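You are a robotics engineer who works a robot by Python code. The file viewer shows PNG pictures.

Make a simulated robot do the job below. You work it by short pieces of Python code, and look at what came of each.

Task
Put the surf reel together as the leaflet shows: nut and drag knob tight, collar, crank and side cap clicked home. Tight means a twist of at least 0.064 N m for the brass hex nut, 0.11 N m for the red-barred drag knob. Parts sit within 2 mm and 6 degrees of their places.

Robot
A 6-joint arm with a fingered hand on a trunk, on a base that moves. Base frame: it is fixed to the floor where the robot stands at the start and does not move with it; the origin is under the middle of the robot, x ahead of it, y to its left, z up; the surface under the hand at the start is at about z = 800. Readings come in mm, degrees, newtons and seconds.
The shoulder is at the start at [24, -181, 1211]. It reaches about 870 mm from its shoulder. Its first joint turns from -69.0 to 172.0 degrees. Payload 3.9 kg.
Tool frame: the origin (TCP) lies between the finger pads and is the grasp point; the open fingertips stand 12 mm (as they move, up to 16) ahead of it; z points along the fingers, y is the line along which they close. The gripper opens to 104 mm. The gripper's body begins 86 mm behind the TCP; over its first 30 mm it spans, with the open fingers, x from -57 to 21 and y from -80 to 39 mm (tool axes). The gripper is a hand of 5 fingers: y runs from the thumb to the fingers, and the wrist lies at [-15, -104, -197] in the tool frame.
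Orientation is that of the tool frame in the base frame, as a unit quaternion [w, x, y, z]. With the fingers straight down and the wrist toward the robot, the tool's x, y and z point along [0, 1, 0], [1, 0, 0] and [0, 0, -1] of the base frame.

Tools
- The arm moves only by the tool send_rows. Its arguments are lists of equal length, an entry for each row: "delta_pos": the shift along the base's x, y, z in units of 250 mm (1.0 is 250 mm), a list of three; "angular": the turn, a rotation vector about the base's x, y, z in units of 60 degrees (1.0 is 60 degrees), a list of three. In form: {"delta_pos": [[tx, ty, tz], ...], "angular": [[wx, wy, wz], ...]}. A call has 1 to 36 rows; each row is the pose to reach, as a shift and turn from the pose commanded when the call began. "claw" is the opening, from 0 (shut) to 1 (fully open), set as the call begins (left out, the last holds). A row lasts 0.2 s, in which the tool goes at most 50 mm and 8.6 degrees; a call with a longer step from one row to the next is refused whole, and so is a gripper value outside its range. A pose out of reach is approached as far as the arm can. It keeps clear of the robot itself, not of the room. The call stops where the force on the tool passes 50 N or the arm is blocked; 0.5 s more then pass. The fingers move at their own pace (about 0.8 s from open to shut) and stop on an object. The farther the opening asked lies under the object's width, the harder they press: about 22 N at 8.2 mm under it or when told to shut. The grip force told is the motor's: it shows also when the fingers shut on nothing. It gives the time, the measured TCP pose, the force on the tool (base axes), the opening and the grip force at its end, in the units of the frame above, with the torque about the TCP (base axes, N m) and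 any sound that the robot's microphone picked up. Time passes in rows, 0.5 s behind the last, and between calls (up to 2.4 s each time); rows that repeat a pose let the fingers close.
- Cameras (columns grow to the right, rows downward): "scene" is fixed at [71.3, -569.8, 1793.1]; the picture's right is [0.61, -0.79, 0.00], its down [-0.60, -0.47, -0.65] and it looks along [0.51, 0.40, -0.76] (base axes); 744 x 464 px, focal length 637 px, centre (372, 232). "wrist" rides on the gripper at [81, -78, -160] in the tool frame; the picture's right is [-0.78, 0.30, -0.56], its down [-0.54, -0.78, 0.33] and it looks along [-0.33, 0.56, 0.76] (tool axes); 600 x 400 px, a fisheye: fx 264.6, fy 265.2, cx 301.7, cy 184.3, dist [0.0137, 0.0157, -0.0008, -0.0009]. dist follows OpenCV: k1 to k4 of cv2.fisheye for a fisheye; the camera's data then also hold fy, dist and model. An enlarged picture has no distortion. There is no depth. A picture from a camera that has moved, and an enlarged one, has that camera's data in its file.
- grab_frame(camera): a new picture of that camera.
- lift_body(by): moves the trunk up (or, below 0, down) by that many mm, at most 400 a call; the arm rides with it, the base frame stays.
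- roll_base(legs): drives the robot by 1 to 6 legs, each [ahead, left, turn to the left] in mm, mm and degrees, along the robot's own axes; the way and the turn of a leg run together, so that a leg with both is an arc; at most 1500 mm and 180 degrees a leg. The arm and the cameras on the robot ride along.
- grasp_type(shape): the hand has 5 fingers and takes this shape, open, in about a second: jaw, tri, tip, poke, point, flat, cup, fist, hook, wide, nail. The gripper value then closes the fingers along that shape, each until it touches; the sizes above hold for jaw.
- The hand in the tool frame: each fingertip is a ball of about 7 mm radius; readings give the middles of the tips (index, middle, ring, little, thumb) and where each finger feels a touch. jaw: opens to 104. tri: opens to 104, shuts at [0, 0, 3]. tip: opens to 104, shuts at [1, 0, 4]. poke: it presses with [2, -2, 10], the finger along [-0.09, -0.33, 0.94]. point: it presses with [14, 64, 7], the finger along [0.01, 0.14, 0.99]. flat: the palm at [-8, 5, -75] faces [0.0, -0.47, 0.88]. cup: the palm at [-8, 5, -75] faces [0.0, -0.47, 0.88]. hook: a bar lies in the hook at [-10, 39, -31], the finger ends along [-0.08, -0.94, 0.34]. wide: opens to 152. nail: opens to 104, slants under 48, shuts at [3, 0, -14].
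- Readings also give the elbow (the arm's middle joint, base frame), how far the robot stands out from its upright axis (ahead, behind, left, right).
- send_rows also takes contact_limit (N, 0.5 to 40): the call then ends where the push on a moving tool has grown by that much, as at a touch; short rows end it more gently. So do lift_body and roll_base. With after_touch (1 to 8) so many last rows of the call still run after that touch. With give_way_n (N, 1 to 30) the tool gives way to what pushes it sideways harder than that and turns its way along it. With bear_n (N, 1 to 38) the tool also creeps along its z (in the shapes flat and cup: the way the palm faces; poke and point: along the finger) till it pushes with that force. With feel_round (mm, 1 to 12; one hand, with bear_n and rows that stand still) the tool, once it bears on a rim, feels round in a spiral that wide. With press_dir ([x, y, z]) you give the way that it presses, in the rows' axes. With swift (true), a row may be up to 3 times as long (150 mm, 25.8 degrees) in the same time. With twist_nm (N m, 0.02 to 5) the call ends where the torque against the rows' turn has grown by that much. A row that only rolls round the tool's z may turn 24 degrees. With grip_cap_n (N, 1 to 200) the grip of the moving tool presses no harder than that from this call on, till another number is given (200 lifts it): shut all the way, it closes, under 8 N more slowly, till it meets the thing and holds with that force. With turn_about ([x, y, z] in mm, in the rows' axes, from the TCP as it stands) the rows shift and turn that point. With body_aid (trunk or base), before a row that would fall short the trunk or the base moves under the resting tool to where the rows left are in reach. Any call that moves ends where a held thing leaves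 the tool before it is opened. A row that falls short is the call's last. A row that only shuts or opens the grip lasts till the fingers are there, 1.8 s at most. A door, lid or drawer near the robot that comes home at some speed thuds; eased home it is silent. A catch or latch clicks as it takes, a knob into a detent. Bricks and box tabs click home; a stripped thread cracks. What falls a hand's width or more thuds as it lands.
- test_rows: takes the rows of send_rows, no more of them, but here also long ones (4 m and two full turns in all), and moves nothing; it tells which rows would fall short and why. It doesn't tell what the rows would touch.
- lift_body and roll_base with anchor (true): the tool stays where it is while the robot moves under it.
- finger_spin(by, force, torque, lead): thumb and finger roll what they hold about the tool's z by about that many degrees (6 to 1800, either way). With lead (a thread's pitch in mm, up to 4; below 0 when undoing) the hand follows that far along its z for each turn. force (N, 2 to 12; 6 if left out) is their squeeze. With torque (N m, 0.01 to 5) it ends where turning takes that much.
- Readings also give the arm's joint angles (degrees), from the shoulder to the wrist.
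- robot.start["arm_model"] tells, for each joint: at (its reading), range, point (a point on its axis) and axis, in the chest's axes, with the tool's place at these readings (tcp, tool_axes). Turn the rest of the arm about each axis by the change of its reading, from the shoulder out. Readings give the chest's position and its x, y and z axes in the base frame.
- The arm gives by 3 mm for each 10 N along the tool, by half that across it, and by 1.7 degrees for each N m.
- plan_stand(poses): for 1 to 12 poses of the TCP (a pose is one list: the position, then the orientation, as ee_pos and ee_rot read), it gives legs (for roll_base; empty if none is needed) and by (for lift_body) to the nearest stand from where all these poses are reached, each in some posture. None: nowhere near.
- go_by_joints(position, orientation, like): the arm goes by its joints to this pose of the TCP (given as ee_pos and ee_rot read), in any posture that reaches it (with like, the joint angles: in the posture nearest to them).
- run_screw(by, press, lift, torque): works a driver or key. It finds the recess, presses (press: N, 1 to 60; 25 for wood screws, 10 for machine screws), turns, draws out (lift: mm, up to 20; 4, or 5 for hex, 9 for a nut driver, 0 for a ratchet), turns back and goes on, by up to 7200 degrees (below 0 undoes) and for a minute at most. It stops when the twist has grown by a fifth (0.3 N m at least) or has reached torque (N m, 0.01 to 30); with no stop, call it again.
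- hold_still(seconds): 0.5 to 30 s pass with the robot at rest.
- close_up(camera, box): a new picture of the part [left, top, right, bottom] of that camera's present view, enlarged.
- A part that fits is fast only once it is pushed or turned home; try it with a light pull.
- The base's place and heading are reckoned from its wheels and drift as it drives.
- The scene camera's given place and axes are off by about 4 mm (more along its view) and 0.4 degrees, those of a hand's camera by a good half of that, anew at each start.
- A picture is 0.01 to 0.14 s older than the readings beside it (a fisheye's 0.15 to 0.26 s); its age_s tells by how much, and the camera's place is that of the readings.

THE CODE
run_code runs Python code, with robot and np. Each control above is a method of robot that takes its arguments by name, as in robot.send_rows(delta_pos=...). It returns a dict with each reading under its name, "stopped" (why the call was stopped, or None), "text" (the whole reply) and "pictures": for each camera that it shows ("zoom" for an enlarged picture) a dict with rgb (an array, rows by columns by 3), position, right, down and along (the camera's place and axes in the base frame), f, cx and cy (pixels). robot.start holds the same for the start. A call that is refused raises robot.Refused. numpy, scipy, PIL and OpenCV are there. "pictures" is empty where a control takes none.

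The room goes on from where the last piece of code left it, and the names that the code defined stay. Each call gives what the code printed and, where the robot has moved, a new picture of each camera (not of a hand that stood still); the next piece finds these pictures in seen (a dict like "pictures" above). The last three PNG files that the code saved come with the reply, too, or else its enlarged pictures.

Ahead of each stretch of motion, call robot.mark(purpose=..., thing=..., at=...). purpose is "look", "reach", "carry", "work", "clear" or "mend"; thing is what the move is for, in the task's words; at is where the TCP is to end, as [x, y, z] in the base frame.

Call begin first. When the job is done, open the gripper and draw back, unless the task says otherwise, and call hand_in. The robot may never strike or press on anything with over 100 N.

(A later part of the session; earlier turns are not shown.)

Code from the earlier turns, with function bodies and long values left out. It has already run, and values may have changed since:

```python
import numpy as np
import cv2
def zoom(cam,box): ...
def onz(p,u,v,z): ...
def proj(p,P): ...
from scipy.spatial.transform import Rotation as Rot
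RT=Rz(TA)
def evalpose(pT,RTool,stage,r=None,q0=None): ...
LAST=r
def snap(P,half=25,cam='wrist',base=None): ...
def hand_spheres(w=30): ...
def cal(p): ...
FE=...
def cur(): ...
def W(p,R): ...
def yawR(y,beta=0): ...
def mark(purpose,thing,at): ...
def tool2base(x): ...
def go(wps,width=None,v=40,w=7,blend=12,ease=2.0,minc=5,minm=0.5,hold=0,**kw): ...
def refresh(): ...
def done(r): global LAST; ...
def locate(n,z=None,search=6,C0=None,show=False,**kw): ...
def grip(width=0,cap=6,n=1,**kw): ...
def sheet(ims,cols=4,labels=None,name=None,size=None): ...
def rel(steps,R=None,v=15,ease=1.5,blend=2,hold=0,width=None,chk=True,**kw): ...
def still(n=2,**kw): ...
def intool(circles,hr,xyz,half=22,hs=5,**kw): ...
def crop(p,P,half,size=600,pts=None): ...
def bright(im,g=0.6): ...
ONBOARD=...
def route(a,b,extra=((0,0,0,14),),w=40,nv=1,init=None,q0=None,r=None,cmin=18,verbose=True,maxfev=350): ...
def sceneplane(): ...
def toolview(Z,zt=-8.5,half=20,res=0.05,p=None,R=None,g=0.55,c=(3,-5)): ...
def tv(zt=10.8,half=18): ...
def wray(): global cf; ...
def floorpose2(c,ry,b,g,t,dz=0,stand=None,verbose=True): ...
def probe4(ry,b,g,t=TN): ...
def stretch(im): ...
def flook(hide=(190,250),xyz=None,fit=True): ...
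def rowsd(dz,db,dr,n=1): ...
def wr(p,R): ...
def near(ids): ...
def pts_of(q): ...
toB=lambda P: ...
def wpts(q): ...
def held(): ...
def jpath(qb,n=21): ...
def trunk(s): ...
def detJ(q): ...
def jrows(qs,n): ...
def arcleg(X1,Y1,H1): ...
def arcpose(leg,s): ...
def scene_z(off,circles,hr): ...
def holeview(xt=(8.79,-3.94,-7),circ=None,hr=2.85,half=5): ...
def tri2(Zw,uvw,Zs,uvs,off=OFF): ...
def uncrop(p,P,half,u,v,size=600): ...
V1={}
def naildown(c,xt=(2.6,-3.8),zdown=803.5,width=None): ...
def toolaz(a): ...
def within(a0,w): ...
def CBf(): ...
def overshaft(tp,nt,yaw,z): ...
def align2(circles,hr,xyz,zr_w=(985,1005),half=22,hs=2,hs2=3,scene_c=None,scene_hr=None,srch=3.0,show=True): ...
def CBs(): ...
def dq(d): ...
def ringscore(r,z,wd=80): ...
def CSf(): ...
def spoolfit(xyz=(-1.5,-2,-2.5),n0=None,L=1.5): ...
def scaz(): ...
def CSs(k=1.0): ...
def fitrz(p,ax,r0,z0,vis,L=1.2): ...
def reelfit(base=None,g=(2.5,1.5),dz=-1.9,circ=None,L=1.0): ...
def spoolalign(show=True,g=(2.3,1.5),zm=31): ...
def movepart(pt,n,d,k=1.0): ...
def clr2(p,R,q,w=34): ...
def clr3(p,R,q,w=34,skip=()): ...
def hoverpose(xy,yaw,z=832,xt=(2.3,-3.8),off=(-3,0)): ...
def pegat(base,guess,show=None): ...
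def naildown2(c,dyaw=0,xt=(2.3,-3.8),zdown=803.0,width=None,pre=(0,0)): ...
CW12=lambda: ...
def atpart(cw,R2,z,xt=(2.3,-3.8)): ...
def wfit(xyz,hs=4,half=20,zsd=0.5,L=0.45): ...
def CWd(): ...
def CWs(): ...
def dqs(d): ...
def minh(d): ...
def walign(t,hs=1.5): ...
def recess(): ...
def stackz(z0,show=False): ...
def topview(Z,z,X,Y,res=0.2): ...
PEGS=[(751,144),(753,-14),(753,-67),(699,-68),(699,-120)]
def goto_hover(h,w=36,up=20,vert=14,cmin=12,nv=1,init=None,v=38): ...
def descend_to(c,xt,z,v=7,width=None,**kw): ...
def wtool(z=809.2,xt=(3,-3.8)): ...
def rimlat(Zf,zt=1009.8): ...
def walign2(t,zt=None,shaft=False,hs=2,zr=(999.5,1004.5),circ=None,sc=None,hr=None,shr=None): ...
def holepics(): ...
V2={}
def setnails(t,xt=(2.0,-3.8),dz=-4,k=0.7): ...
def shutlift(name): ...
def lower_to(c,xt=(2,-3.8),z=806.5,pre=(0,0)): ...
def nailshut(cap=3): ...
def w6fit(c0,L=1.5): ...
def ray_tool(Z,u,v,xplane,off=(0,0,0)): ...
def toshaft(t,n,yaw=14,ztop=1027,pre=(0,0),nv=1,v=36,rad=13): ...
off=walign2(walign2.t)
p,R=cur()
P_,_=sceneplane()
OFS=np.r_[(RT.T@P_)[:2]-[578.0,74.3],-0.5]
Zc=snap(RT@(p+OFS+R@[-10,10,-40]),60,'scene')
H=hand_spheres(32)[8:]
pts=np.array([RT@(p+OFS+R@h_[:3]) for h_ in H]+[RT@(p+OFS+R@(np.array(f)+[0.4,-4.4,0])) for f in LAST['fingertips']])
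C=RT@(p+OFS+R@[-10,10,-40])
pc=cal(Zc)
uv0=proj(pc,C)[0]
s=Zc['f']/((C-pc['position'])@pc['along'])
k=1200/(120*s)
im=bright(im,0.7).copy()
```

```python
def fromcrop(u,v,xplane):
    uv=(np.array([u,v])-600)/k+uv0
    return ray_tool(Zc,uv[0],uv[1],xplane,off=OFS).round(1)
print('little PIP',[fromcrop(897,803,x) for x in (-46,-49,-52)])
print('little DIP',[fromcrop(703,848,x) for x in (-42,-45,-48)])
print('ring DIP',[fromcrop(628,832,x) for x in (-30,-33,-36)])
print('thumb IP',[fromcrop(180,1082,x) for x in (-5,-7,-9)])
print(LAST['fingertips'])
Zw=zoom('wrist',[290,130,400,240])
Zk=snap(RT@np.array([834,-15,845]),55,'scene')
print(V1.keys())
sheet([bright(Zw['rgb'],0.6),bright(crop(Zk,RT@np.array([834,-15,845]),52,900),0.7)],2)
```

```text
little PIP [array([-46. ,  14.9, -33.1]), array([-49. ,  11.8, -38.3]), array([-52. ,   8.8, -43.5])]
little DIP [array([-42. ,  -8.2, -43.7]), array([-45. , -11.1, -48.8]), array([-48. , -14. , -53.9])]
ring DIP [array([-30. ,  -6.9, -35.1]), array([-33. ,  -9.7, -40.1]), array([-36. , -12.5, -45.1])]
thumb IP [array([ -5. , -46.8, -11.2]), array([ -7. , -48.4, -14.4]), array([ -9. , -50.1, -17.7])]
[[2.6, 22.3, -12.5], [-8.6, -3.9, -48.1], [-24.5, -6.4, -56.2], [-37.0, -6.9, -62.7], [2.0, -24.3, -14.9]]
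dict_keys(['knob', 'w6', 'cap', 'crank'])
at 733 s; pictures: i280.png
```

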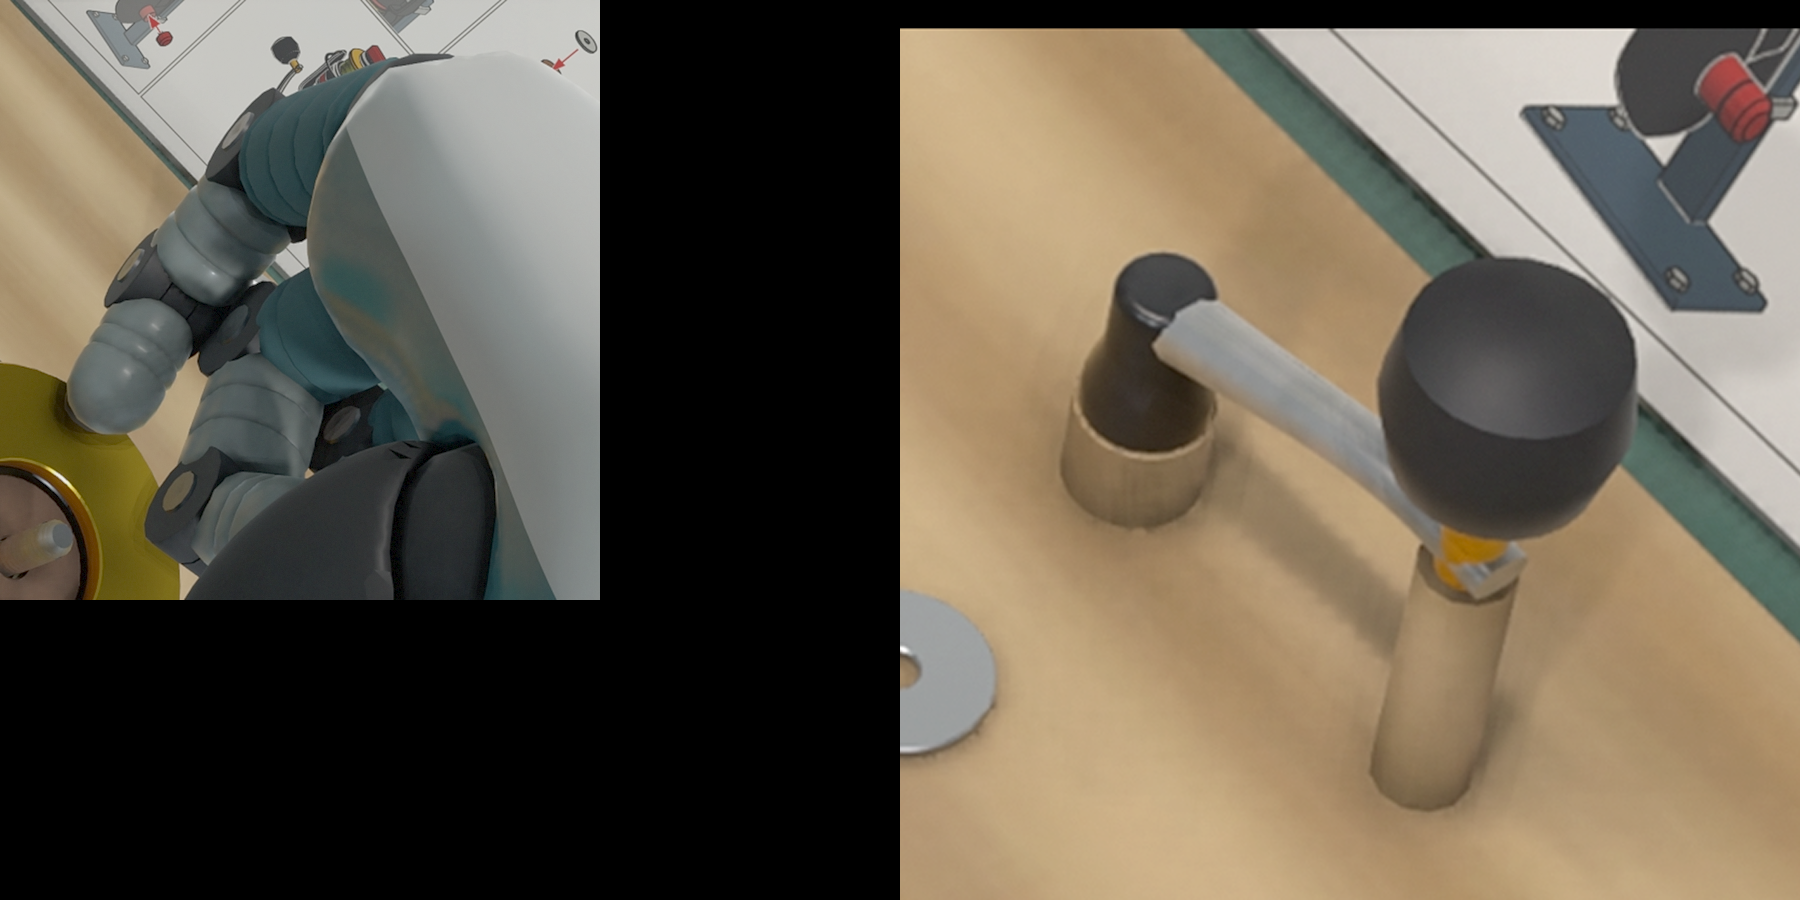

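```python
for nm,uv,xs in (('midPIP',(238,320),(-2,-4)),('midDIP',(180,490),(-1,-3)),('ringPIP',(343,423),(-19,-21)),('idxDIP',(132,260),(10,12)),('idxPIP',(237,130),(11,13))):
    print(nm,[ray_tool(Zw,*uv,x).round(1) for x in xs])
# crank in the scene picture: points on the plane X=832.5
Ck=RT@np.array([834,-15,845]);pk=cal(Zk);uvk=proj(pk,Ck)[0];kk=900/(104*Zk['f']/((Ck-pk['position'])@pk['along']))
def kpt(u,v,X=None,z=None):
    uv=(np.array([u-900,v])-450)/kk+uvk;o=RT.T@np.array(pk['position']);d=RT.T@onz(pk,uv[0],uv[1],800)-o
    return (o+d*((X-o[0])/d[0] if X is not None else (z-o[2])/d[2])).round(1)
print('socket base',kpt(1137,470,z=808),'post base',kpt(1421,768,z=808))
X0=832.6
for nm,uv in (('socket top',(1146,402)),('hub top',(1167,285)),('arm start',(1185,325)),('arm mid',(1330,425)),('arm end',(1500,572)),('post top',(1468,565)),('knob top',(1520,350))): print(nm,kpt(*uv,X=X0))
for k_ in ('crank',):
    print(type(V1[k_]))
sheet([bright(V1['crank']['rgb'],0.7),bright(V2['crank_b']['rgb'],0.6)],2)
```

```text
midPIP [array([ -2. ,  27.3, -31.4]), array([ -4. ,  29.9, -28.3])]
midDIP [array([ -1. ,  -0.5, -31.2]), array([ -3. ,   1.5, -28. ])]
ringPIP [array([-19. ,  19. , -36.9]), array([-21. ,  21. , -34.4])]
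idxDIP [array([ 10. ,  35.2, -18.7]), array([ 12. ,  31.9, -22.8])]
idxPIP [array([ 11. ,  49.5, -37.9]), array([ 13. ,  45.7, -41.4])]
socket base [833.1  16.2 808. ] post base [833.3 -36.5 808. ]
socket top [832.6  16.3 821.5]
hub top [832.6  16.5 843.5]
arm start [832.6  12.5 840.2]
arm mid [832.6 -12.5 848. ]
arm end [832.6 -41.8 852.3]
post top [832.6 -37.  848.4]
knob top [832.6 -37.3 888.2]
<class 'dict'>
at 733 s; pictures: i281.png
```

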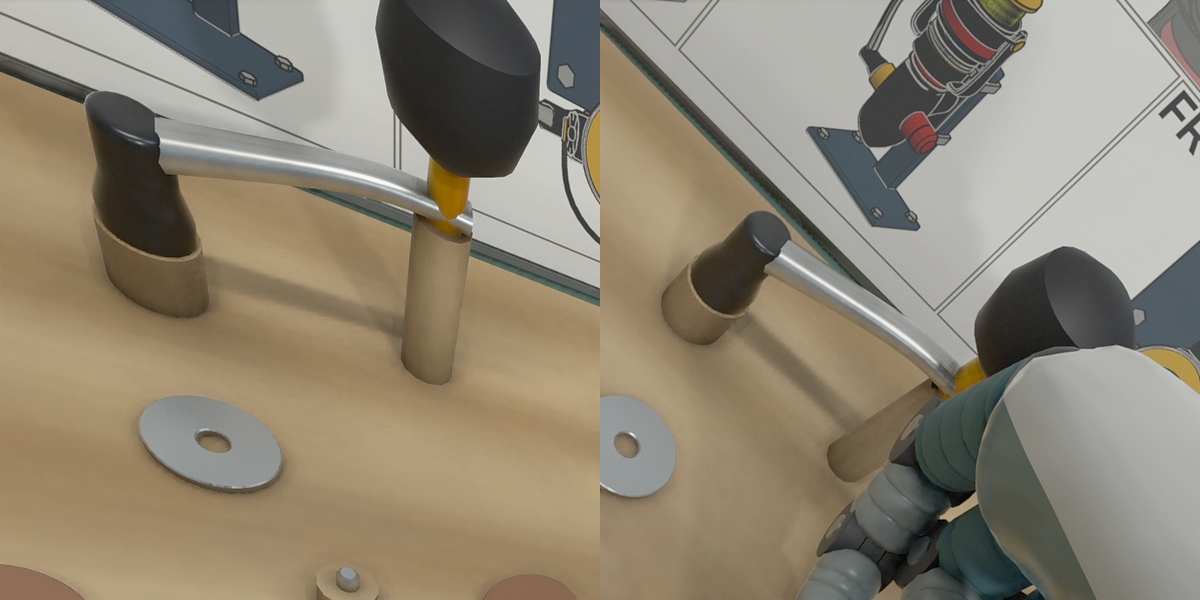

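```python
def seg(a,b,r,n): return [np.r_[np.array(a,float)+(np.array(b,float)-a)*i/(n-1),r] for i in range(n)]
def nailhand(w=32):
    d=(w-32)/2
    S=seg((3,18+d,-13.5),(3,35+d*0.9,-20),8,4)+seg((3,35+d*0.9,-20),(4,48+d*0.5,-39),8.5,4)+seg((4,48+d*0.5,-39),(4,36,-75),9,5)
    for pip,dip,mcp in (((-10,27,-31),(-9,0,-31),(-12,36,-75)),((-26,20,-36),(-25,-7,-37),(-28,30,-78)),((-42,12,-38),(-39,-9,-45),(-44,20,-80))):
        S+=seg(pip,dip,8.5,4)+seg(pip,mcp,9,6)
    S+=seg((2,-28-d,-15),(1,-48-d*0.8,-17),8.3,4)+seg((1,-48-d*0.8,-17),(0,-50,-50),9.5,4)
    return np.array(S)
CR=np.array(seg((833,16.3,808),(833,16.3,819),8.5,3)+seg((833,16.3,822),(833,16.4,831),7,3)+seg((833,16.4,833),(833,16.4,839),5.8,3)+seg((833,12,840),(833,-12.5,848),4.5,8)+seg((833,-12.5,848),(833,-42,852),4,8)+seg((833,-36.7,810),(833,-36.7,858),5.5,10)+seg((833,-37,872),(833,-37,878),14,2))
PG=np.array([s for x,y in PEGS for s in ([x,y,810.5,6],[x,y,812,5.5],[x,y,819,2])])
def dmin(S,O):
    D=np.linalg.norm(S[:,None,:3]-O[None,:,:3],axis=2)-S[:,None,3]-O[None,:,3];i=np.unravel_index(D.argmin(),D.shape);return round(D.min(),1),int(i[0]),int(i[1])
for y in range(-10,91,5):
    R_=yawR(y);p_=np.r_[790.5,8.5,801]-R_@[2.3,-3.8,0];H=nailhand(31);S=np.c_[H[:,:3]@R_.T+p_,H[:,3]]
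    m,c_,q,cc=evalpose(p_-[4,1,0],R_,10)
    print(y,'crank',dmin(S,CR),'peg',dmin(S,PG),'margin %.0f'%m,[(k,round(v[0])) for k,v in clr3(p_-[4,1,0],R_,q,skip=('crank',))[:2]] if m>-50 else '')
```

```text
-10 crank (np.float64(-5.5), 9, 12) peg (np.float64(14.5), 45, 3) margin 30 [('rotor', -33), ('spool', -24)]
-5 crank (np.float64(-6.1), 32, 36) peg (np.float64(11.4), 47, 3) margin 31 [('rotor', -27), ('spool', -17)]
0 crank (np.float64(-8.6), 5, 4) peg (np.float64(7.9), 47, 3) margin 32 [('rotor', -21), ('spool', -9)]
5 crank (np.float64(-12.3), 5, 4) peg (np.float64(4.4), 47, 4) margin 32 [('rotor', -13), ('spool', -2)]
10 crank (np.float64(-14.3), 5, 4) peg (np.float64(0.8), 47, 4) margin 33 [('rotor', -5), ('spool', 6)]
15 crank (np.float64(-12.3), 42, 36) peg (np.float64(-2.6), 47, 4) margin 35 [('rotor', 4), ('spool', 13)]
20 crank (np.float64(-11.6), 42, 36) peg (np.float64(-5.7), 47, 4) margin 36 [('rotor', 14), ('spool', 22)]
25 crank (np.float64(-9.4), 41, 35) peg (np.float64(-8.2), 47, 4) margin 37 [('post', 23), ('rotor', 24)]
30 crank (np.float64(-7.6), 38, 19) peg (np.float64(-10.3), 47, 5) margin 38 [('post', 25), ('rotor', 33)]
35 crank (np.float64(-9.8), 38, 18) peg (np.float64(-7.6), 47, 4) margin 39 [('post', 30), ('rotor', 42)]
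40 crank (np.float64(-11.3), 38, 16) peg (np.float64(-4.8), 47, 4) margin 40 [('post', 36), ('spool', 52)]
45 crank (np.float64(-11.2), 38, 16) peg (np.float64(-1.6), 47, 4) margin 42 [('post', 43), ('spool', 57)]
50 crank (np.float64(-9.9), 38, 15) peg (np.float64(1.9), 47, 4) margin 37 [('post', 50), ('leaf', 60)]
55 crank (np.float64(-8.4), 38, 13) peg (np.float64(5.4), 47, 3) margin 28 [('leaf', 59), ('post', 59)]
60 crank (np.float64(-8.6), 34, 14) peg (np.float64(8.9), 47, 3) margin -99 
65 crank (np.float64(-9.7), 34, 13) peg (np.float64(12.1), 45, 3) margin -99 
70 crank (np.float64(-10.5), 34, 12) peg (np.float64(14.8), 44, 3) margin -99 
75 crank (np.float64(-11.0), 35, 13) peg (np.float64(17.4), 44, 3) margin -99 
80 crank (np.float64(-11.5), 35, 12) peg (np.float64(19.8), 43, 3) margin -99 
85 crank (np.float64(-10.9), 35, 11) peg (np.float64(21.9), 43, 3) margin -99 
90 crank (np.float64(-11.7), 34, 8) peg (np.float64(23.9), 43, 3) margin -99
at 733 s; pictures: none, as the robot has not moved
```

```python
def rollR(y,roll): return yawR(y)@Rot.from_rotvec([0,np.radians(roll),0]).as_matrix()
print((rollR(55,10)@[-1,0,0]).round(2))
for roll in (-8,-12,-16,-20,-25):
  for y in (46,50,54,58,62):
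    R_=rollR(y,roll)
    p_=np.array([790.5,8.5,809])-R_@[4.5,-1.5,-8.3+2.5*np.sin(np.radians(-roll))*0];H=nailhand(34);S=np.c_[H[:,:3]@R_.T+p_,H[:,3]]
    m,c_,q,cc=evalpose(p_-[4,1,0],R_,10)
    if m>-50: print(roll,y,'crank',dmin(S,CR),'peg',dmin(S,PG)[0],'margin %.0f'%m,[(k,round(v[0]),int(v[1])) for k,v in clr3(p_-[4,1,0],R_,q,skip=('crank',))[:2]])
```

```text
[ 0.81 -0.56 -0.17]
-8 46 crank (np.float64(-9.5), 37, 15) peg 0.7 margin 39 [('post', 25, 7), ('spool', 39, 7)]
-8 50 crank (np.float64(-10.7), 37, 15) peg 3.4 margin 40 [('post', 33, 7), ('spool', 45, 7)]
-8 54 crank (np.float64(-12.4), 37, 14) peg 6.0 margin 41 [('post', 41, 7), ('rotor', 49, 7)]
-8 58 crank (np.float64(-13.0), 37, 13) peg 8.7 margin 42 [('post', 48, 7), ('rotor', 55, 7)]
-8 62 crank (np.float64(-11.7), 37, 12) peg 11.0 margin 40 [('post', 57, 7), ('rotor', 61, 7)]
-12 46 crank (np.float64(-8.6), 37, 15) peg 0.2 margin 37 [('post', 16, 7), ('rotor', 27, 43)]
-12 50 crank (np.float64(-9.2), 37, 14) peg 2.8 margin 38 [('post', 24, 7), ('rotor', 35, 42)]
-12 54 crank (np.float64(-9.6), 37, 14) peg 5.5 margin 39 [('post', 32, 7), ('rotor', 39, 7)]
-12 58 crank (np.float64(-9.6), 37, 13) peg 8.2 margin 40 [('post', 41, 7), ('rotor', 45, 7)]
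-12 62 crank (np.float64(-8.9), 37, 12) peg 10.5 margin 41 [('post', 50, 7), ('rotor', 51, 7)]
-16 46 crank (np.float64(-5.6), 37, 15) peg -0.3 margin 36 [('post', 8, 7), ('rotor', 13, 43)]
-16 50 crank (np.float64(-6.0), 37, 14) peg 2.3 margin 37 [('post', 16, 7), ('rotor', 21, 43)]
-16 54 crank (np.float64(-5.8), 37, 13) peg 5.0 margin 38 [('post', 25, 7), ('rotor', 30, 7)]
-16 58 crank (np.float64(-5.8), 37, 13) peg 7.7 margin 39 [('post', 34, 7), ('rotor', 35, 7)]
-16 62 crank (np.float64(-5.3), 37, 12) peg 10.0 margin 40 [('rotor', 42, 7), ('post', 44, 7)]
-20 46 crank (np.float64(-2.0), 37, 14) peg -0.8 margin 34 [('rotor', 0, 43), ('post', 1, 7)]
-20 50 crank (np.float64(-2.4), 37, 14) peg 1.8 margin 35 [('rotor', 8, 43), ('post', 11, 7)]
-20 54 crank (np.float64(-2.3), 37, 13) peg 4.4 margin 36 [('rotor', 17, 43), ('post', 20, 7)]
-20 58 crank (np.float64(-2.0), 37, 13) peg 7.1 margin 37 [('rotor', 26, 7), ('post', 30, 7)]
-20 62 crank (np.float64(-1.6), 37, 12) peg 9.5 margin 38 [('rotor', 33, 7), ('post', 40, 7)]
-25 46 crank (np.float64(2.2), 37, 14) peg -1.5 margin 33 [('rotor', -15, 44), ('spool', -5, 44)]
-25 50 crank (np.float64(2.3), 37, 13) peg 1.1 margin 34 [('rotor', -7, 44), ('spool', 3, 44)]
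-25 54 crank (np.float64(2.3), 37, 13) peg 3.7 margin 35 [('rotor', 2, 44), ('spool', 12, 44)]
-25 58 crank (np.float64(2.6), 37, 12) peg 6.4 margin 36 [('rotor', 11, 44), ('spool', 20, 44)]
-25 62 crank (np.float64(3.0), 37, 12) peg 8.9 margin 37 [('rotor', 21, 43), ('spool', 30, 44)]
at 733 s; pictures: none, as the robot has not moved
```

```python
res=[]
for X in range(750,786,5):
  for Y in range(0,56,5):
    for y in range(40,70,5):
        R_=yawR(y);p_=np.r_[X,Y,801]-R_@[2.3,-3.8,0];H=nailhand(36);S=np.c_[H[:,:3]@R_.T+p_,H[:,3]]
        a,b=dmin(S,CR)[0],dmin(S,PG)[0]
        if min(a,b)<7: continue
        m,c_,q,cc=evalpose(p_-[4,3,0],R_,10)
        if m<20: continue
        d=clr3(p_-[4,3,0],R_,q,skip=('crank',))[0][1][0]
        if d>15: res.append((round(np.hypot(X-790.5,Y-8.5)),X,Y,y,a,b,round(m),round(d)))
for x in sorted(res)[:14]: print(x)
for y in (25,30,35,40,45):
    R_=yawR(y);
    for xy in ((790.5,8.5),(765,18)):
        p_=np.r_[np.array(xy)-[4,2],809]-R_@[14,64,7];m,c_,q,cc=evalpose(p_,R_,10);print(y,xy,p_.round(),round(m),[(k,round(v[0]),int(v[1])) for k,v in clr3(p_,R_,q,skip=())[:3]])
```

```text
(30, 765, 25, 40, np.float64(12.7), np.float64(8.1), 38, 23)
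(30, 770, 30, 40, np.float64(8.1), np.float64(7.7), 38, 23)
(33, 760, 20, 40, np.float64(17.6), np.float64(7.7), 39, 21)
(33, 765, 30, 40, np.float64(13.0), np.float64(11.6), 38, 20)
(33, 765, 30, 45, np.float64(11.3), np.float64(7.9), 38, 25)
(34, 770, 35, 40, np.float64(8.2), np.float64(10.9), 37, 20)
(35, 760, 25, 40, np.float64(17.7), np.float64(11.3), 38, 18)
(35, 760, 25, 45, np.float64(16.0), np.float64(8.5), 39, 24)
(36, 755, 15, 40, np.float64(20.8), np.float64(7.9), 39, 21)
(37, 755, 20, 40, np.float64(22.5), np.float64(10.9), 39, 18)
(37, 755, 20, 45, np.float64(20.8), np.float64(8.7), 40, 24)
(37, 760, 30, 40, np.float64(17.9), np.float64(14.9), 38, 16)
(37, 760, 30, 45, np.float64(16.0), np.float64(12.0), 38, 21)
(37, 760, 30, 50, np.float64(14.1), np.float64(8.6), 39, 28)
25 (790.5, 8.5) [734. -33. 816.] 34 [('rotor', 17, 7), ('spool', 23, 7), ('crank', 32, 11)]
25 (765, 18) [709. -24. 816.] 32 [('rotor', -7, 7), ('spool', 5, 7), ('shaft', 29, 7)]
30 (790.5, 8.5) [738. -38. 816.] 37 [('crank', 27, 11), ('rotor', 28, 7), ('spool', 36, 7)]
30 (765, 18) [713. -28. 816.] 34 [('rotor', 7, 7), ('spool', 19, 7), ('knob', 42, 19)]
35 (790.5, 8.5) [742. -42. 816.] 41 [('crank', 22, 11), ('knob', 36, 24), ('rotor', 40, 7)]
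35 (765, 18) [717. -32. 816.] 36 [('rotor', 21, 7), ('spool', 33, 7), ('knob', 43, 19)]
40 (790.5, 8.5) [746. -45. 816.] 46 [('crank', 16, 11), ('knob', 29, 24), ('rotor', 54, 7)]
40 (765, 18) [721. -36. 816.] 37 [('rotor', 35, 7), ('crank', 39, 11), ('knob', 43, 16)]
45 (790.5, 8.5) [751. -49. 816.] 48 [('crank', 11, 11), ('knob', 23, 24), ('rotor', 68, 7)]
45 (765, 18) [726. -39. 816.] 40 [('crank', 33, 11), ('knob', 40, 24), ('rotor', 50, 7)]
at 733 s; pictures: none, as the robot has not moved
```

```python
ONBOARD['crank']=[np.array(s)+[-4,-1,0,1] for s in CR]
TIP=np.array([14.4,59.6,7.])
R_=yawR(40);h=W(np.array([786.5,6.0,809+32])-R_@TIP,R_)
mark('reach','steel washer',h[0]-[0,0,32])
p,R=cur();r=go([W(p+[0,0,20],R),W(p+[12,-8,42],yawR(15))],v=20,blend=8,ease=1.5,minc=-5)
done(robot.grasp_type(shape='point'));print(LAST['fingertips'])
p,R=cur();h0=W(h[0]+[0,0,20],h[1])
wps=route(W(p,R),h0,extra=((14,62,0,9),(12,55,-30,10),(-10,20,-22,12),(-42,15,-28,12)),w=10,cmin=20)
r=go(wps+[h],v=38,w=7,blend=14,ease=3,hold=1)
c=locate('w5',z=809.1,search=8,show=True,C0=[786.5,6,809.1]) if 'w5' in FE else None
```

```text
check: rows 4 margin 9 clearance 27 ('shaft', 21) step 5 q [ -2.  30.   0. 135.  12. -98.  36.]
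t 734.7 stop: None | T [ 593.    64.2 1047.7] yaw 14.9 tilt [0.4 0.2] F [0.3 0.2 0.2] M [-0.01, -0.03, -0.01] w 31.9 g 0.0 idx [  2.6  22.3 -12.5] thb [  2.  -24.3 -14.9]
    joints allow a turn about the tool's z of : [60.0, -20.0]
    meas-CMD [-2.8  0.2 -6.2] meas-target [-3.7 -1.1 -1.6]
t 736.3 stop: None | T [ 593.1   64.1 1047.5] yaw 14.9 tilt [0.4 0.2] F [-0.2  0.3  0.7] M [0.0, -0.01, 0.0] w 0.2 g 0.1 idx [13.6 65.  -1.3] thb [ 17.8  32.7 -27.9]
[[13.6, 65.0, -1.3], [-9.3, -7.4, -52.5], [-24.5, -11.0, -57.0], [-38.4, -10.2, -61.0], [17.8, 32.7, -27.9]]
route [[629.0, 65.0, 1044.0, 23.0]] len 385 pen 3 margin 12 clear 20 q2max 49
check: rows 12 margin 9 clearance 46 ('spool', 24) step 12 q [  5.  41.   0.  76.  53. -49. -20.]
t 739.4 stop: None | T [752.7 -43.7 847.5] yaw 39.9 tilt [ 0.2 -0.2] F [-0.3  0.3  0.2] M [0.02, 0.04, -0.01] w 95.9 g 0.0 idx [14.  62.6 -0.4] thb [ 17.4  31.4 -26.5]
    joints allow a turn about the tool's z of : [140.0, -50.0]
    meas-CMD [-0.1 -0.2 -6.9] meas-target [ 2.6 -0.4 -0.5]
w5 at [785.99   6.06 809.1 ] shift [-0.51  0.06  0.  ] r 11.86 inl 0.94
at 739 s; pictures: scene, wrist, i282.png
```

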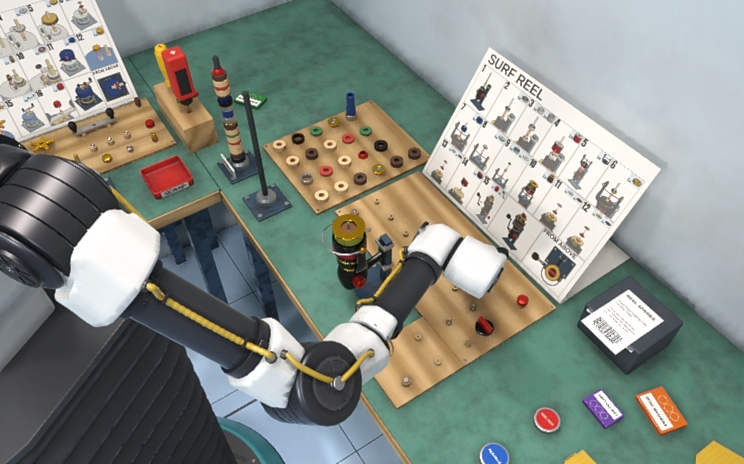

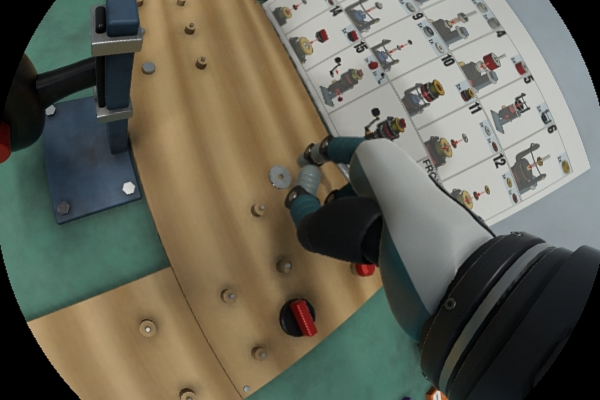

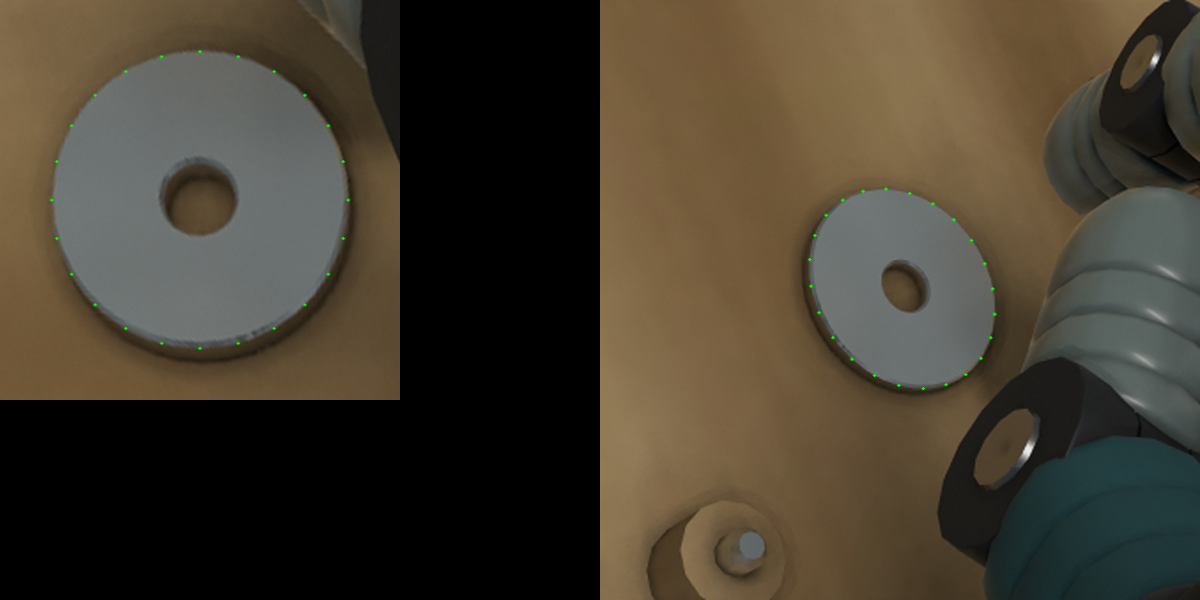

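```python
base=refresh();V2['knob']=snap(RT@np.array([737,-112,820]),28,base=base);V2['base5']=base;V2['cap']=snap(RT@np.array([829,-108,818]),22,base=base)
p,R=cur();tipc=np.array(LAST['fingertips'][0])+[0.4,-4.4,7]
e=np.r_[(c+R@[1,0,0]-p-R@tipc)[:2],0];print(e);dz=818.5-p[2]
r=rel([e+[0,0,dz*0.7],e+[0,0,dz]],v=7,ease=1,blend=2);r=still(4,bear_n=2)
p,R=cur();Z=snap(RT@c,24)
sheet([bright(V2['knob']['rgb'],0.6),bright(V2['cap']['rgb'],0.6),bright(Z['rgb'],0.6)],3)
```

```text
[-2.73675598  1.56845368  0.        ]
t 740.9 stop: None | T [749.  -42.3 820.2] yaw 39.9 tilt [ 0.  -0.3] F [0.  0.  0.1] M [-0.02, 0.01, 0.02] w 95.9 g 0.1 idx [14.  62.6 -0.4] thb [ 17.4  31.4 -26.5]
    joints allow a turn about the tool's z of : [130.0, -40.0]
    meas-CMD [-1.2 -0.3 -5.2] meas-target [-0.9 -0.8  1.7]
t 742.2 stop: None | T [749.8 -41.2 817.6] yaw 39.8 tilt [ 0.1 -0.1] F [0.1 0.4 0.9] M [-0.01, 0.0, 0.05] w 95.9 g 0.1 idx [14.  62.6 -0.4] thb [ 17.4  31.4 -26.5]
    mean force : [0.1, 0.25, 0.05]
    joints allow a turn about the tool's z of : [130.0, -40.0]
at 742 s; pictures: scene, wrist, i283.png
```

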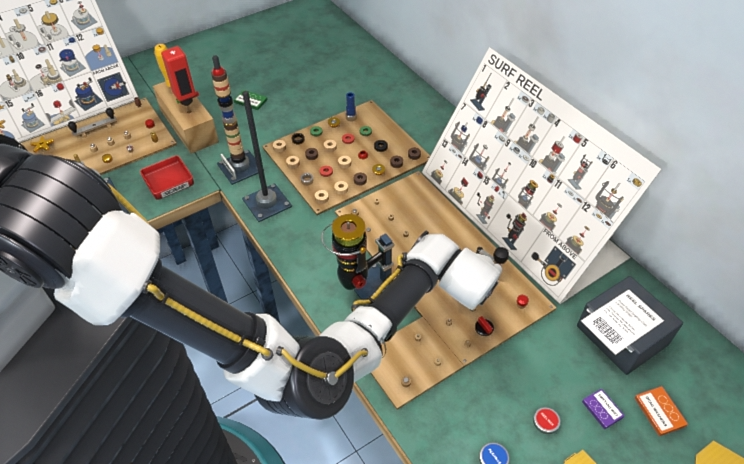

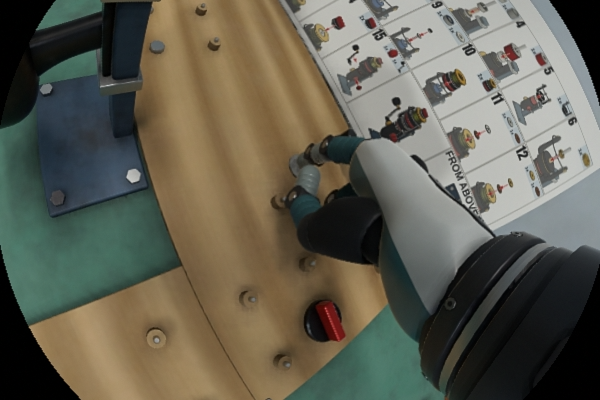

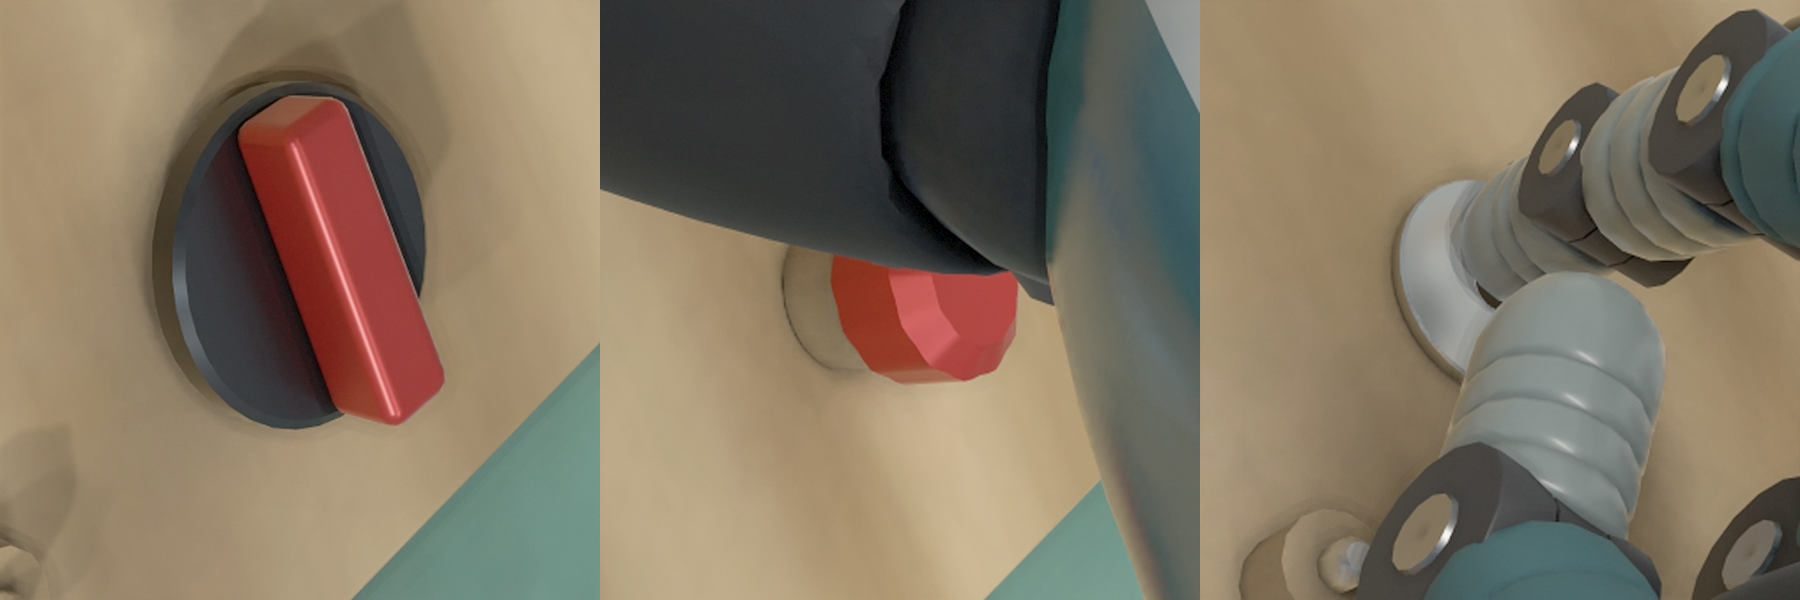

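```python
r=still(4,bear_n=2.5)
if LAST['touch'][0] is not None:
    p,R=cur();mark('work','steel washer',p+[-28,20,0])
    r=rel([[-28,20,0]],v=4,ease=1,bear_n=2.5)
Z=snap(tool2base([14,58,7]),24);sheet([bright(Z['rgb'],0.6)],1)
```

```text
t 743.5 stop: None | T [750.  -39.4 814.7] yaw 40.0 tilt [0.1 0.1] F [-0.3 -0.6  1.2] M [0.07, -0.1, 0.02] w 0.1 g 0.0 idx [14.  62.6 -0.4] thb [ 17.4  31.4 -26.5]
    mean force : [-0.3, -0.2, 0.95]
    touch : [[14.8, 64.4, 4.6], None, None, None, None]
    joints allow a turn about the tool's z of : [130.0, -40.0]
t 746.0 stop: None | T [721.7 -19.1 815.2] yaw 40.2 tilt [ 0.2 -0.1] F [0.9 0.1 2.4] M [0.07, -0.17, 0.03] w 95.9 g 0.0 idx [14.  61.7  0.5] thb [ 17.4  31.4 -26.5]
    touch : [[15.2, 62.9, 6.1], None, None, None, None]
    joints allow a turn about the tool's z of : [140.0, -50.0]
at 746 s; pictures: scene, wrist, i284.png
```

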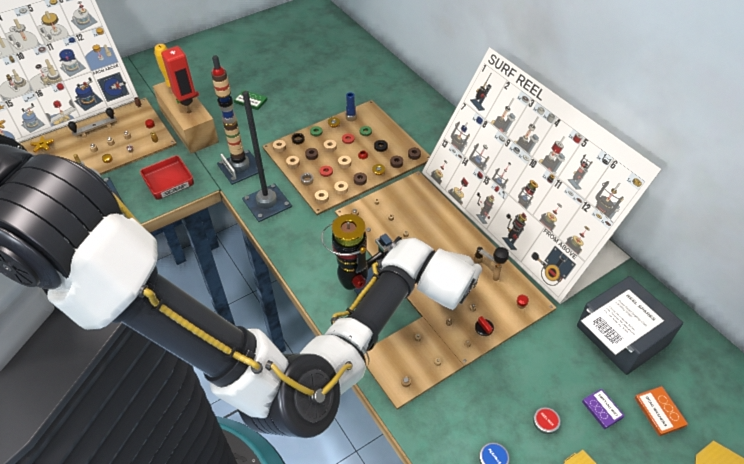

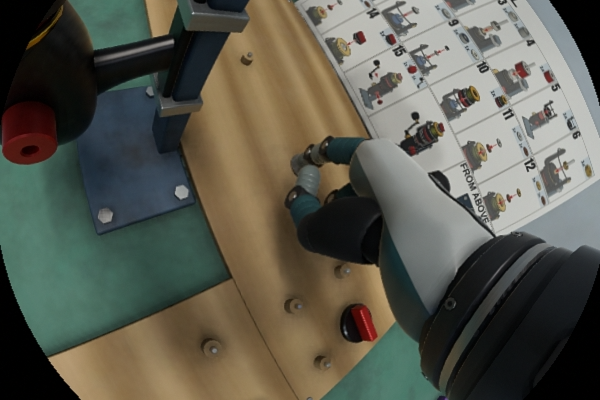

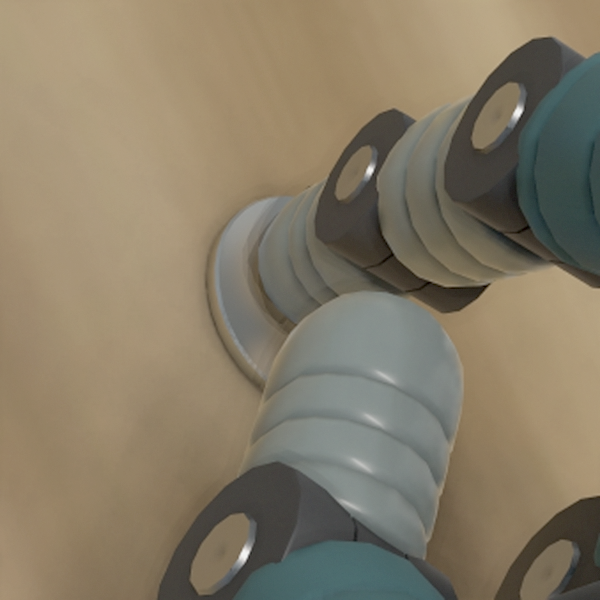

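```python
base=refresh();V2['redboss3']=zoom('wrist',[0,98,72,170]);V2['base6']=base;V2['knob2']=snap(RT@np.array([737,-112,820]),28,base=base)
p,R=cur();cw=p+R@np.array([13.5,58,0]);print(cw)
h=hoverpose(cw[:2],42,xt=(2.0,-3.8),off=(0,0));mark('reach','steel washer',h[0]-[0,0,31])
r=rel([[0,0,12],[6,6,30]],v=14,ease=1,blend=5)
done(robot.grasp_type(shape='nail'))
p,R=cur()
r=go([W(h[0]+[0,0,12],h[1]),h],width=35,v=20,blend=8,ease=2,hold=1,minc=3)
c=locate('w5',z=809.1,search=8,C0=np.r_[cw[:2],809.1]);p,R=cur();e=(c-p-R@[2,-3.8,0])[:2];print(e,minh(e))
sheet([bright(V2['redboss3']['rgb'],0.6),bright(locate.p['rgb'],0.6)],2)
```

```text
[756.36561264  28.73982478 814.69340452]
t 747.3 stop: None | T [727.3 -14.1 844.2] yaw 40.2 tilt [ 0.2 -0.3] F [-0.4 -0.  -0.2] M [0.03, 0.03, -0.02] w 0.1 g 0.0 idx [14.  61.7  0.5] thb [ 17.4  31.4 -26.5]
    joints allow a turn about the tool's z of : [150.0, -60.0]
    meas-CMD [-0.4 -1.  -1. ] meas-target [ 0.6 -1.2 -0.4]
t 748.2 stop: None | T [727.  -14.4 844. ] yaw 40.2 tilt [ 0.  -0.4] F [-1.2 -0.3  0.5] M [-0.02, 0.02, -0.03] w 100.0 g 0.1 idx [ 0.9 59.   2.3] thb [  0.8 -55.7   2.9]
check: rows 7 margin 38 clearance 18 ('spool', 7) step 4 q [ 15.  30.   0.  69.  43. -52. -23.]
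t 749.9 stop: None | T [760.5  29.7 831.8] yaw 41.8 tilt [0.1 0.3] F [-0.   0.3 -0.4] M [0.0, -0.03, -0.01] w 34.6 g 0.0 idx [  2.4  24.2 -14.1] thb [  2.  -24.6 -14.7]
    joints allow a turn about the tool's z of : [120.0, -40.0]
    meas-CMD [-0.7 -1.4 -1.4] meas-target [-0.1 -0.1 -0.2]
w5 at [757.41  25.81 809.1 ] shift [ 1.04 -2.93  0.  ] r 11.89 inl 0.89
[ 1.35926596 -3.38763732] (np.float64(5.014516047476541), array([ 2. , -5. ,  2.1, 28.9,  0.8,  3.3]))
at 750 s; pictures: scene, wrist, i285.png
```

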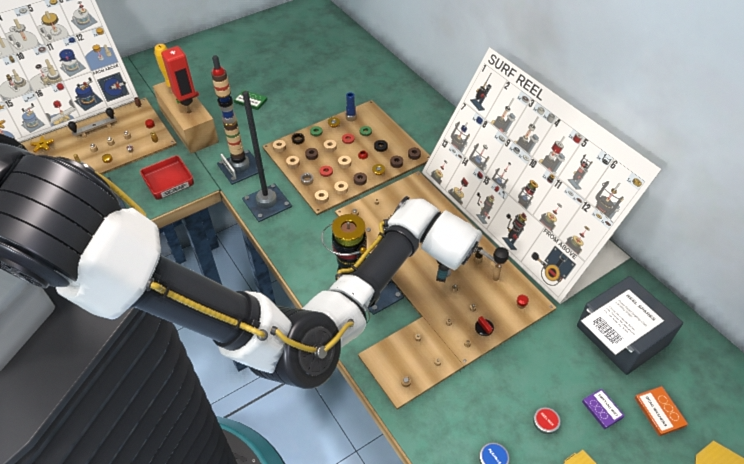

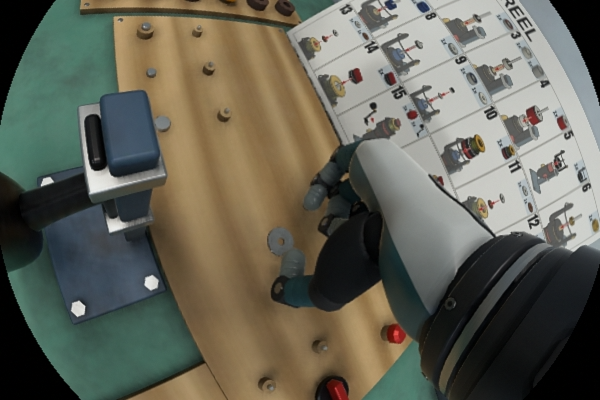

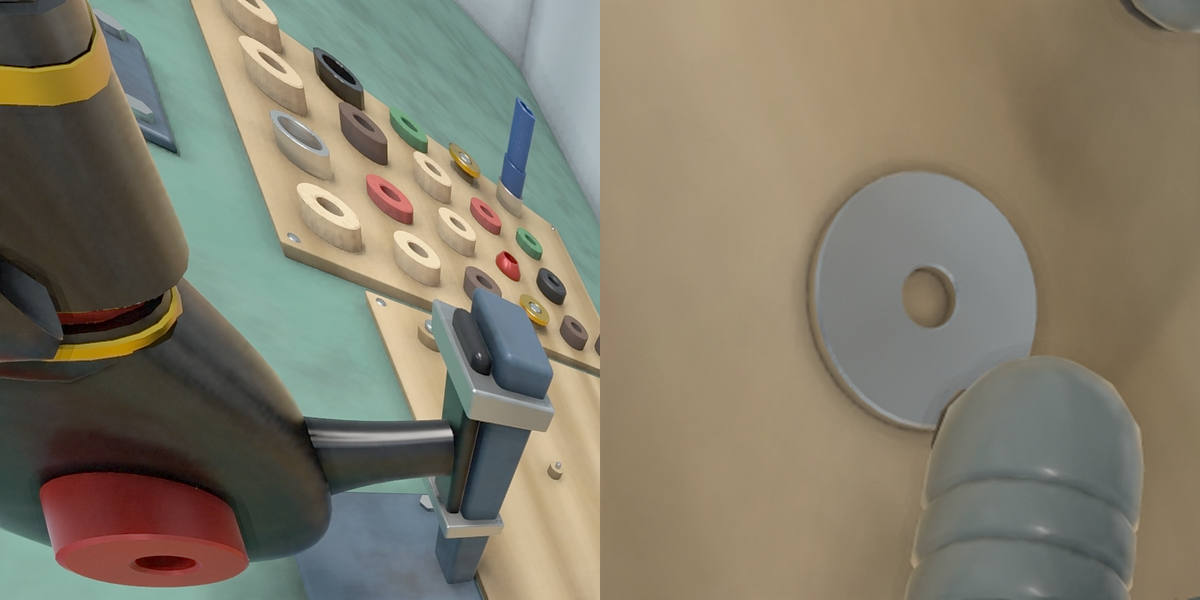

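```python
t=lower_to(c,pre=(-0.7,0))
t=setnails(t)
if -1<t[0]<4.2 and abs(t[1]+3.8)<3: t=shutlift('steel washer')
sheet([bright(intool.im,0.6),bright(tv(t[2],18),0.6)],2)
```

```text
t 751.4 stop: None | T [762.1  26.5 806.1] yaw 41.8 tilt [0.1 0.3] F [-0.1  0.1  0. ] M [0.0, 0.01, -0.01] w 34.6 g 0.1 idx [  2.3  24.9 -13.9] thb [  2.  -24.6 -14.7]
    joints allow a turn about the tool's z of : [110.0, -30.0]
    meas-CMD [ 0.2 -1.2 -1.4] meas-target [ 1.2 -0.3 -0.4]
tool [ 2.82 -3.79 -3.1 ] table [757.32  26.13 807.42] tilt [0.4 0.1] inl 0.80
t 752.3 stop: None | T [761.   26.6 801.6] yaw 41.8 tilt [0.1 0.3] F [-0.1 -0.   0.7] M [0.01, -0.01, 0.01] w 34.6 g 0.0 idx [  2.3  24.9 -13.9] thb [  2.  -24.6 -14.7]
    joints allow a turn about the tool's z of : [110.0, -30.0]
    meas-CMD [-0.5 -1.6 -1.9] meas-target [-0.6 -0.4  1.3]
t 753.3 stop: None | T [761.9  26.7 799.9] yaw 41.9 tilt [0.2 0.4] F [-0.1 -0.8  4.1] M [0.04, 0.0, -0.01] w 34.1 g 0.1 idx [  2.4  23.5 -14.1] thb [  2.  -24.6 -14.7]
    mean force : [-0.41, -0.29, 1.87]
    touch : [[4.5, 20.1, -7.0], None, None, None, [2.1, -25.4, -6.9]]
    joints allow a turn about the tool's z of : [110.0, -30.0]
tool [ 2.58 -4.28 -8.3 ] table [756.17  26.85 809.35] tilt [ 0.5 -0.2] inl 0.97
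t 754.6 stop: None | T [761.5  26.5 800.1] yaw 41.9 tilt [0.2 0.4] F [-0.2 -1.1  4.1] M [0.05, 0.02, 0.02] w 17.8 g 3.0 idx [  3.3  15.3 -14.4] thb [  1.4 -18.4 -15.8]
    mean force : [0.12, -0.16, 3.25]
    touch : [[2.8, 10.5, -7.3], None, None, None, [0.8, -14.3, -6.0]]
    joints allow a turn about the tool's z of : [110.0, -30.0]
t 755.9 stop: None | T [761.4  26.2 824.4] yaw 41.8 tilt [0.1 0.3] F [-0.3 -0.   0.5] M [0.01, 0.0, -0.02] w 17.0 g 2.6 idx [  2.6  14.8 -13.5] thb [  2.5 -19.  -13.8]
    touch : [[2.3, 11.5, -6.3], None, None, None, [1.3, -12.5, -6.4]]
    joints allow a turn about the tool's z of : [120.0, -40.0]
    meas-CMD [-0.  -1.9 -3.1] meas-target [-0.1 -0.3  0.3]
tool [ 2.62 -5.27 -8.11] table [754.83  27.09 832.8 ] tilt [2.3 0.6] inl 0.89
at 756 s; pictures: scene, wrist, i286.png
```

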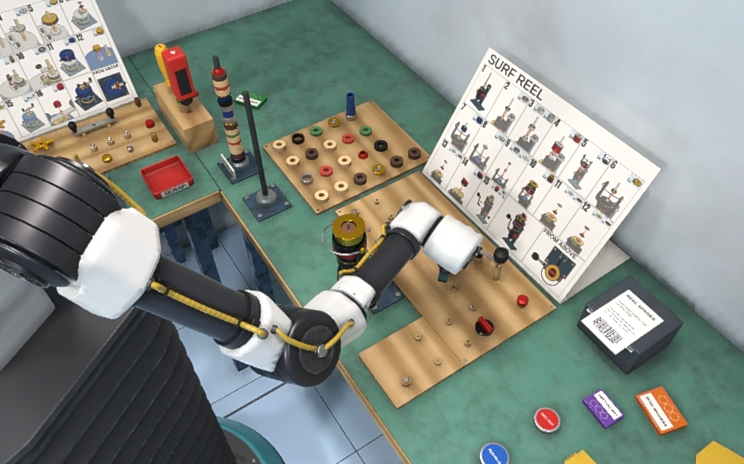

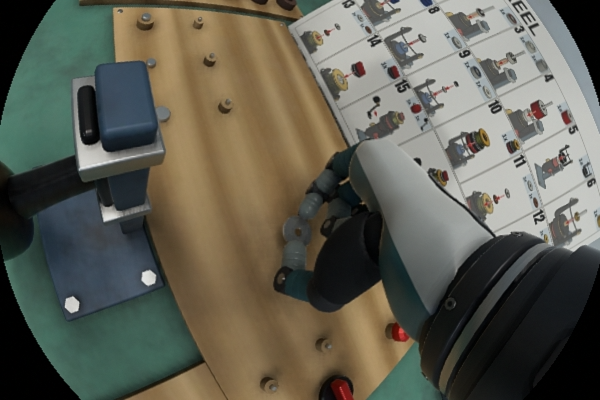

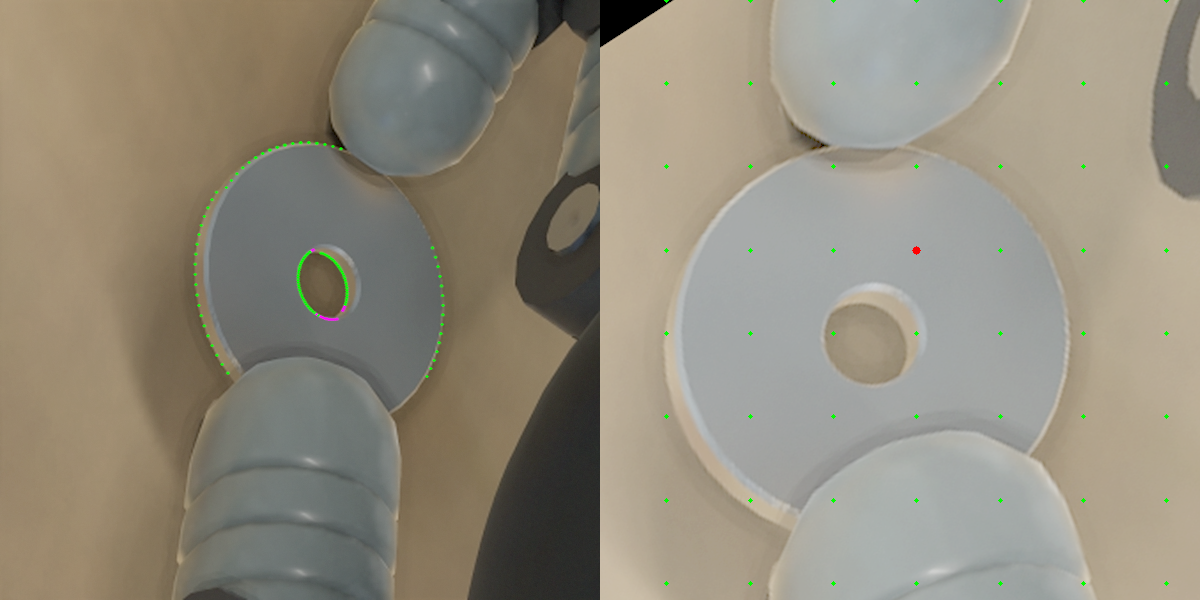

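```python
t=intool(CWd(),[12,3.0],(2.4,-5,-7.7),half=20,hs=2,zsd=0.5,L=0.5,n=90)
r=toshaft(t,intool.n,pre=(-1.2,0.2),ztop=1028)
off=walign2(t);print(minh(-off))
```

```text
tool [ 2.41 -5.07 -7.7 ] table [755.12  27.06 832.39] tilt [2.3 0.5] inl 0.87
route [[729.0, 7.0, 1051.0, 27.0]] len 534 pen 91 margin 8 clear 9 q2max 59
check: rows 20 margin 8 clearance 19 ('spool', 7) step 12 q [ -6.  20.   0. 134.   2. -93.  29.]
t 759.1 stop: stopped in row 14: the held thing left the tool; the commanded pose is now the measured one | T [ 602.7   57.4 1036. ] yaw 15.8 tilt [1.1 0.4] F [-0.2 -0.7  0.2] M [0.02, -0.01, -0.01] w 4.8 g 0.0 idx [  4.9   7.  -13.2] thb [  2.4 -11.8 -14.7]
    joints allow a turn about the tool's z of : [60.0, -20.0]
    heard : thud
    stopped in row 14 : the held thing left the tool; the commanded pose is now the measured one
part [ 597.54   61.06 1043.61] tilt [3.3 3. ] inl 0.72 tool [ 4.01 -3.35 -7.66]
  wrist lat -3.22 (rim inl 0.06) scene lat -26.65 inl 0.86 part minus shaft [ 22.48 -14.43   0.  ] z by scene 1042.8
(np.float64(11.677218010698544), array([ 35.5, 113.1, -11.7,  21.2,  36.1, 137.3]))
at 759 s; pictures: scene, wrist, i287.png
```

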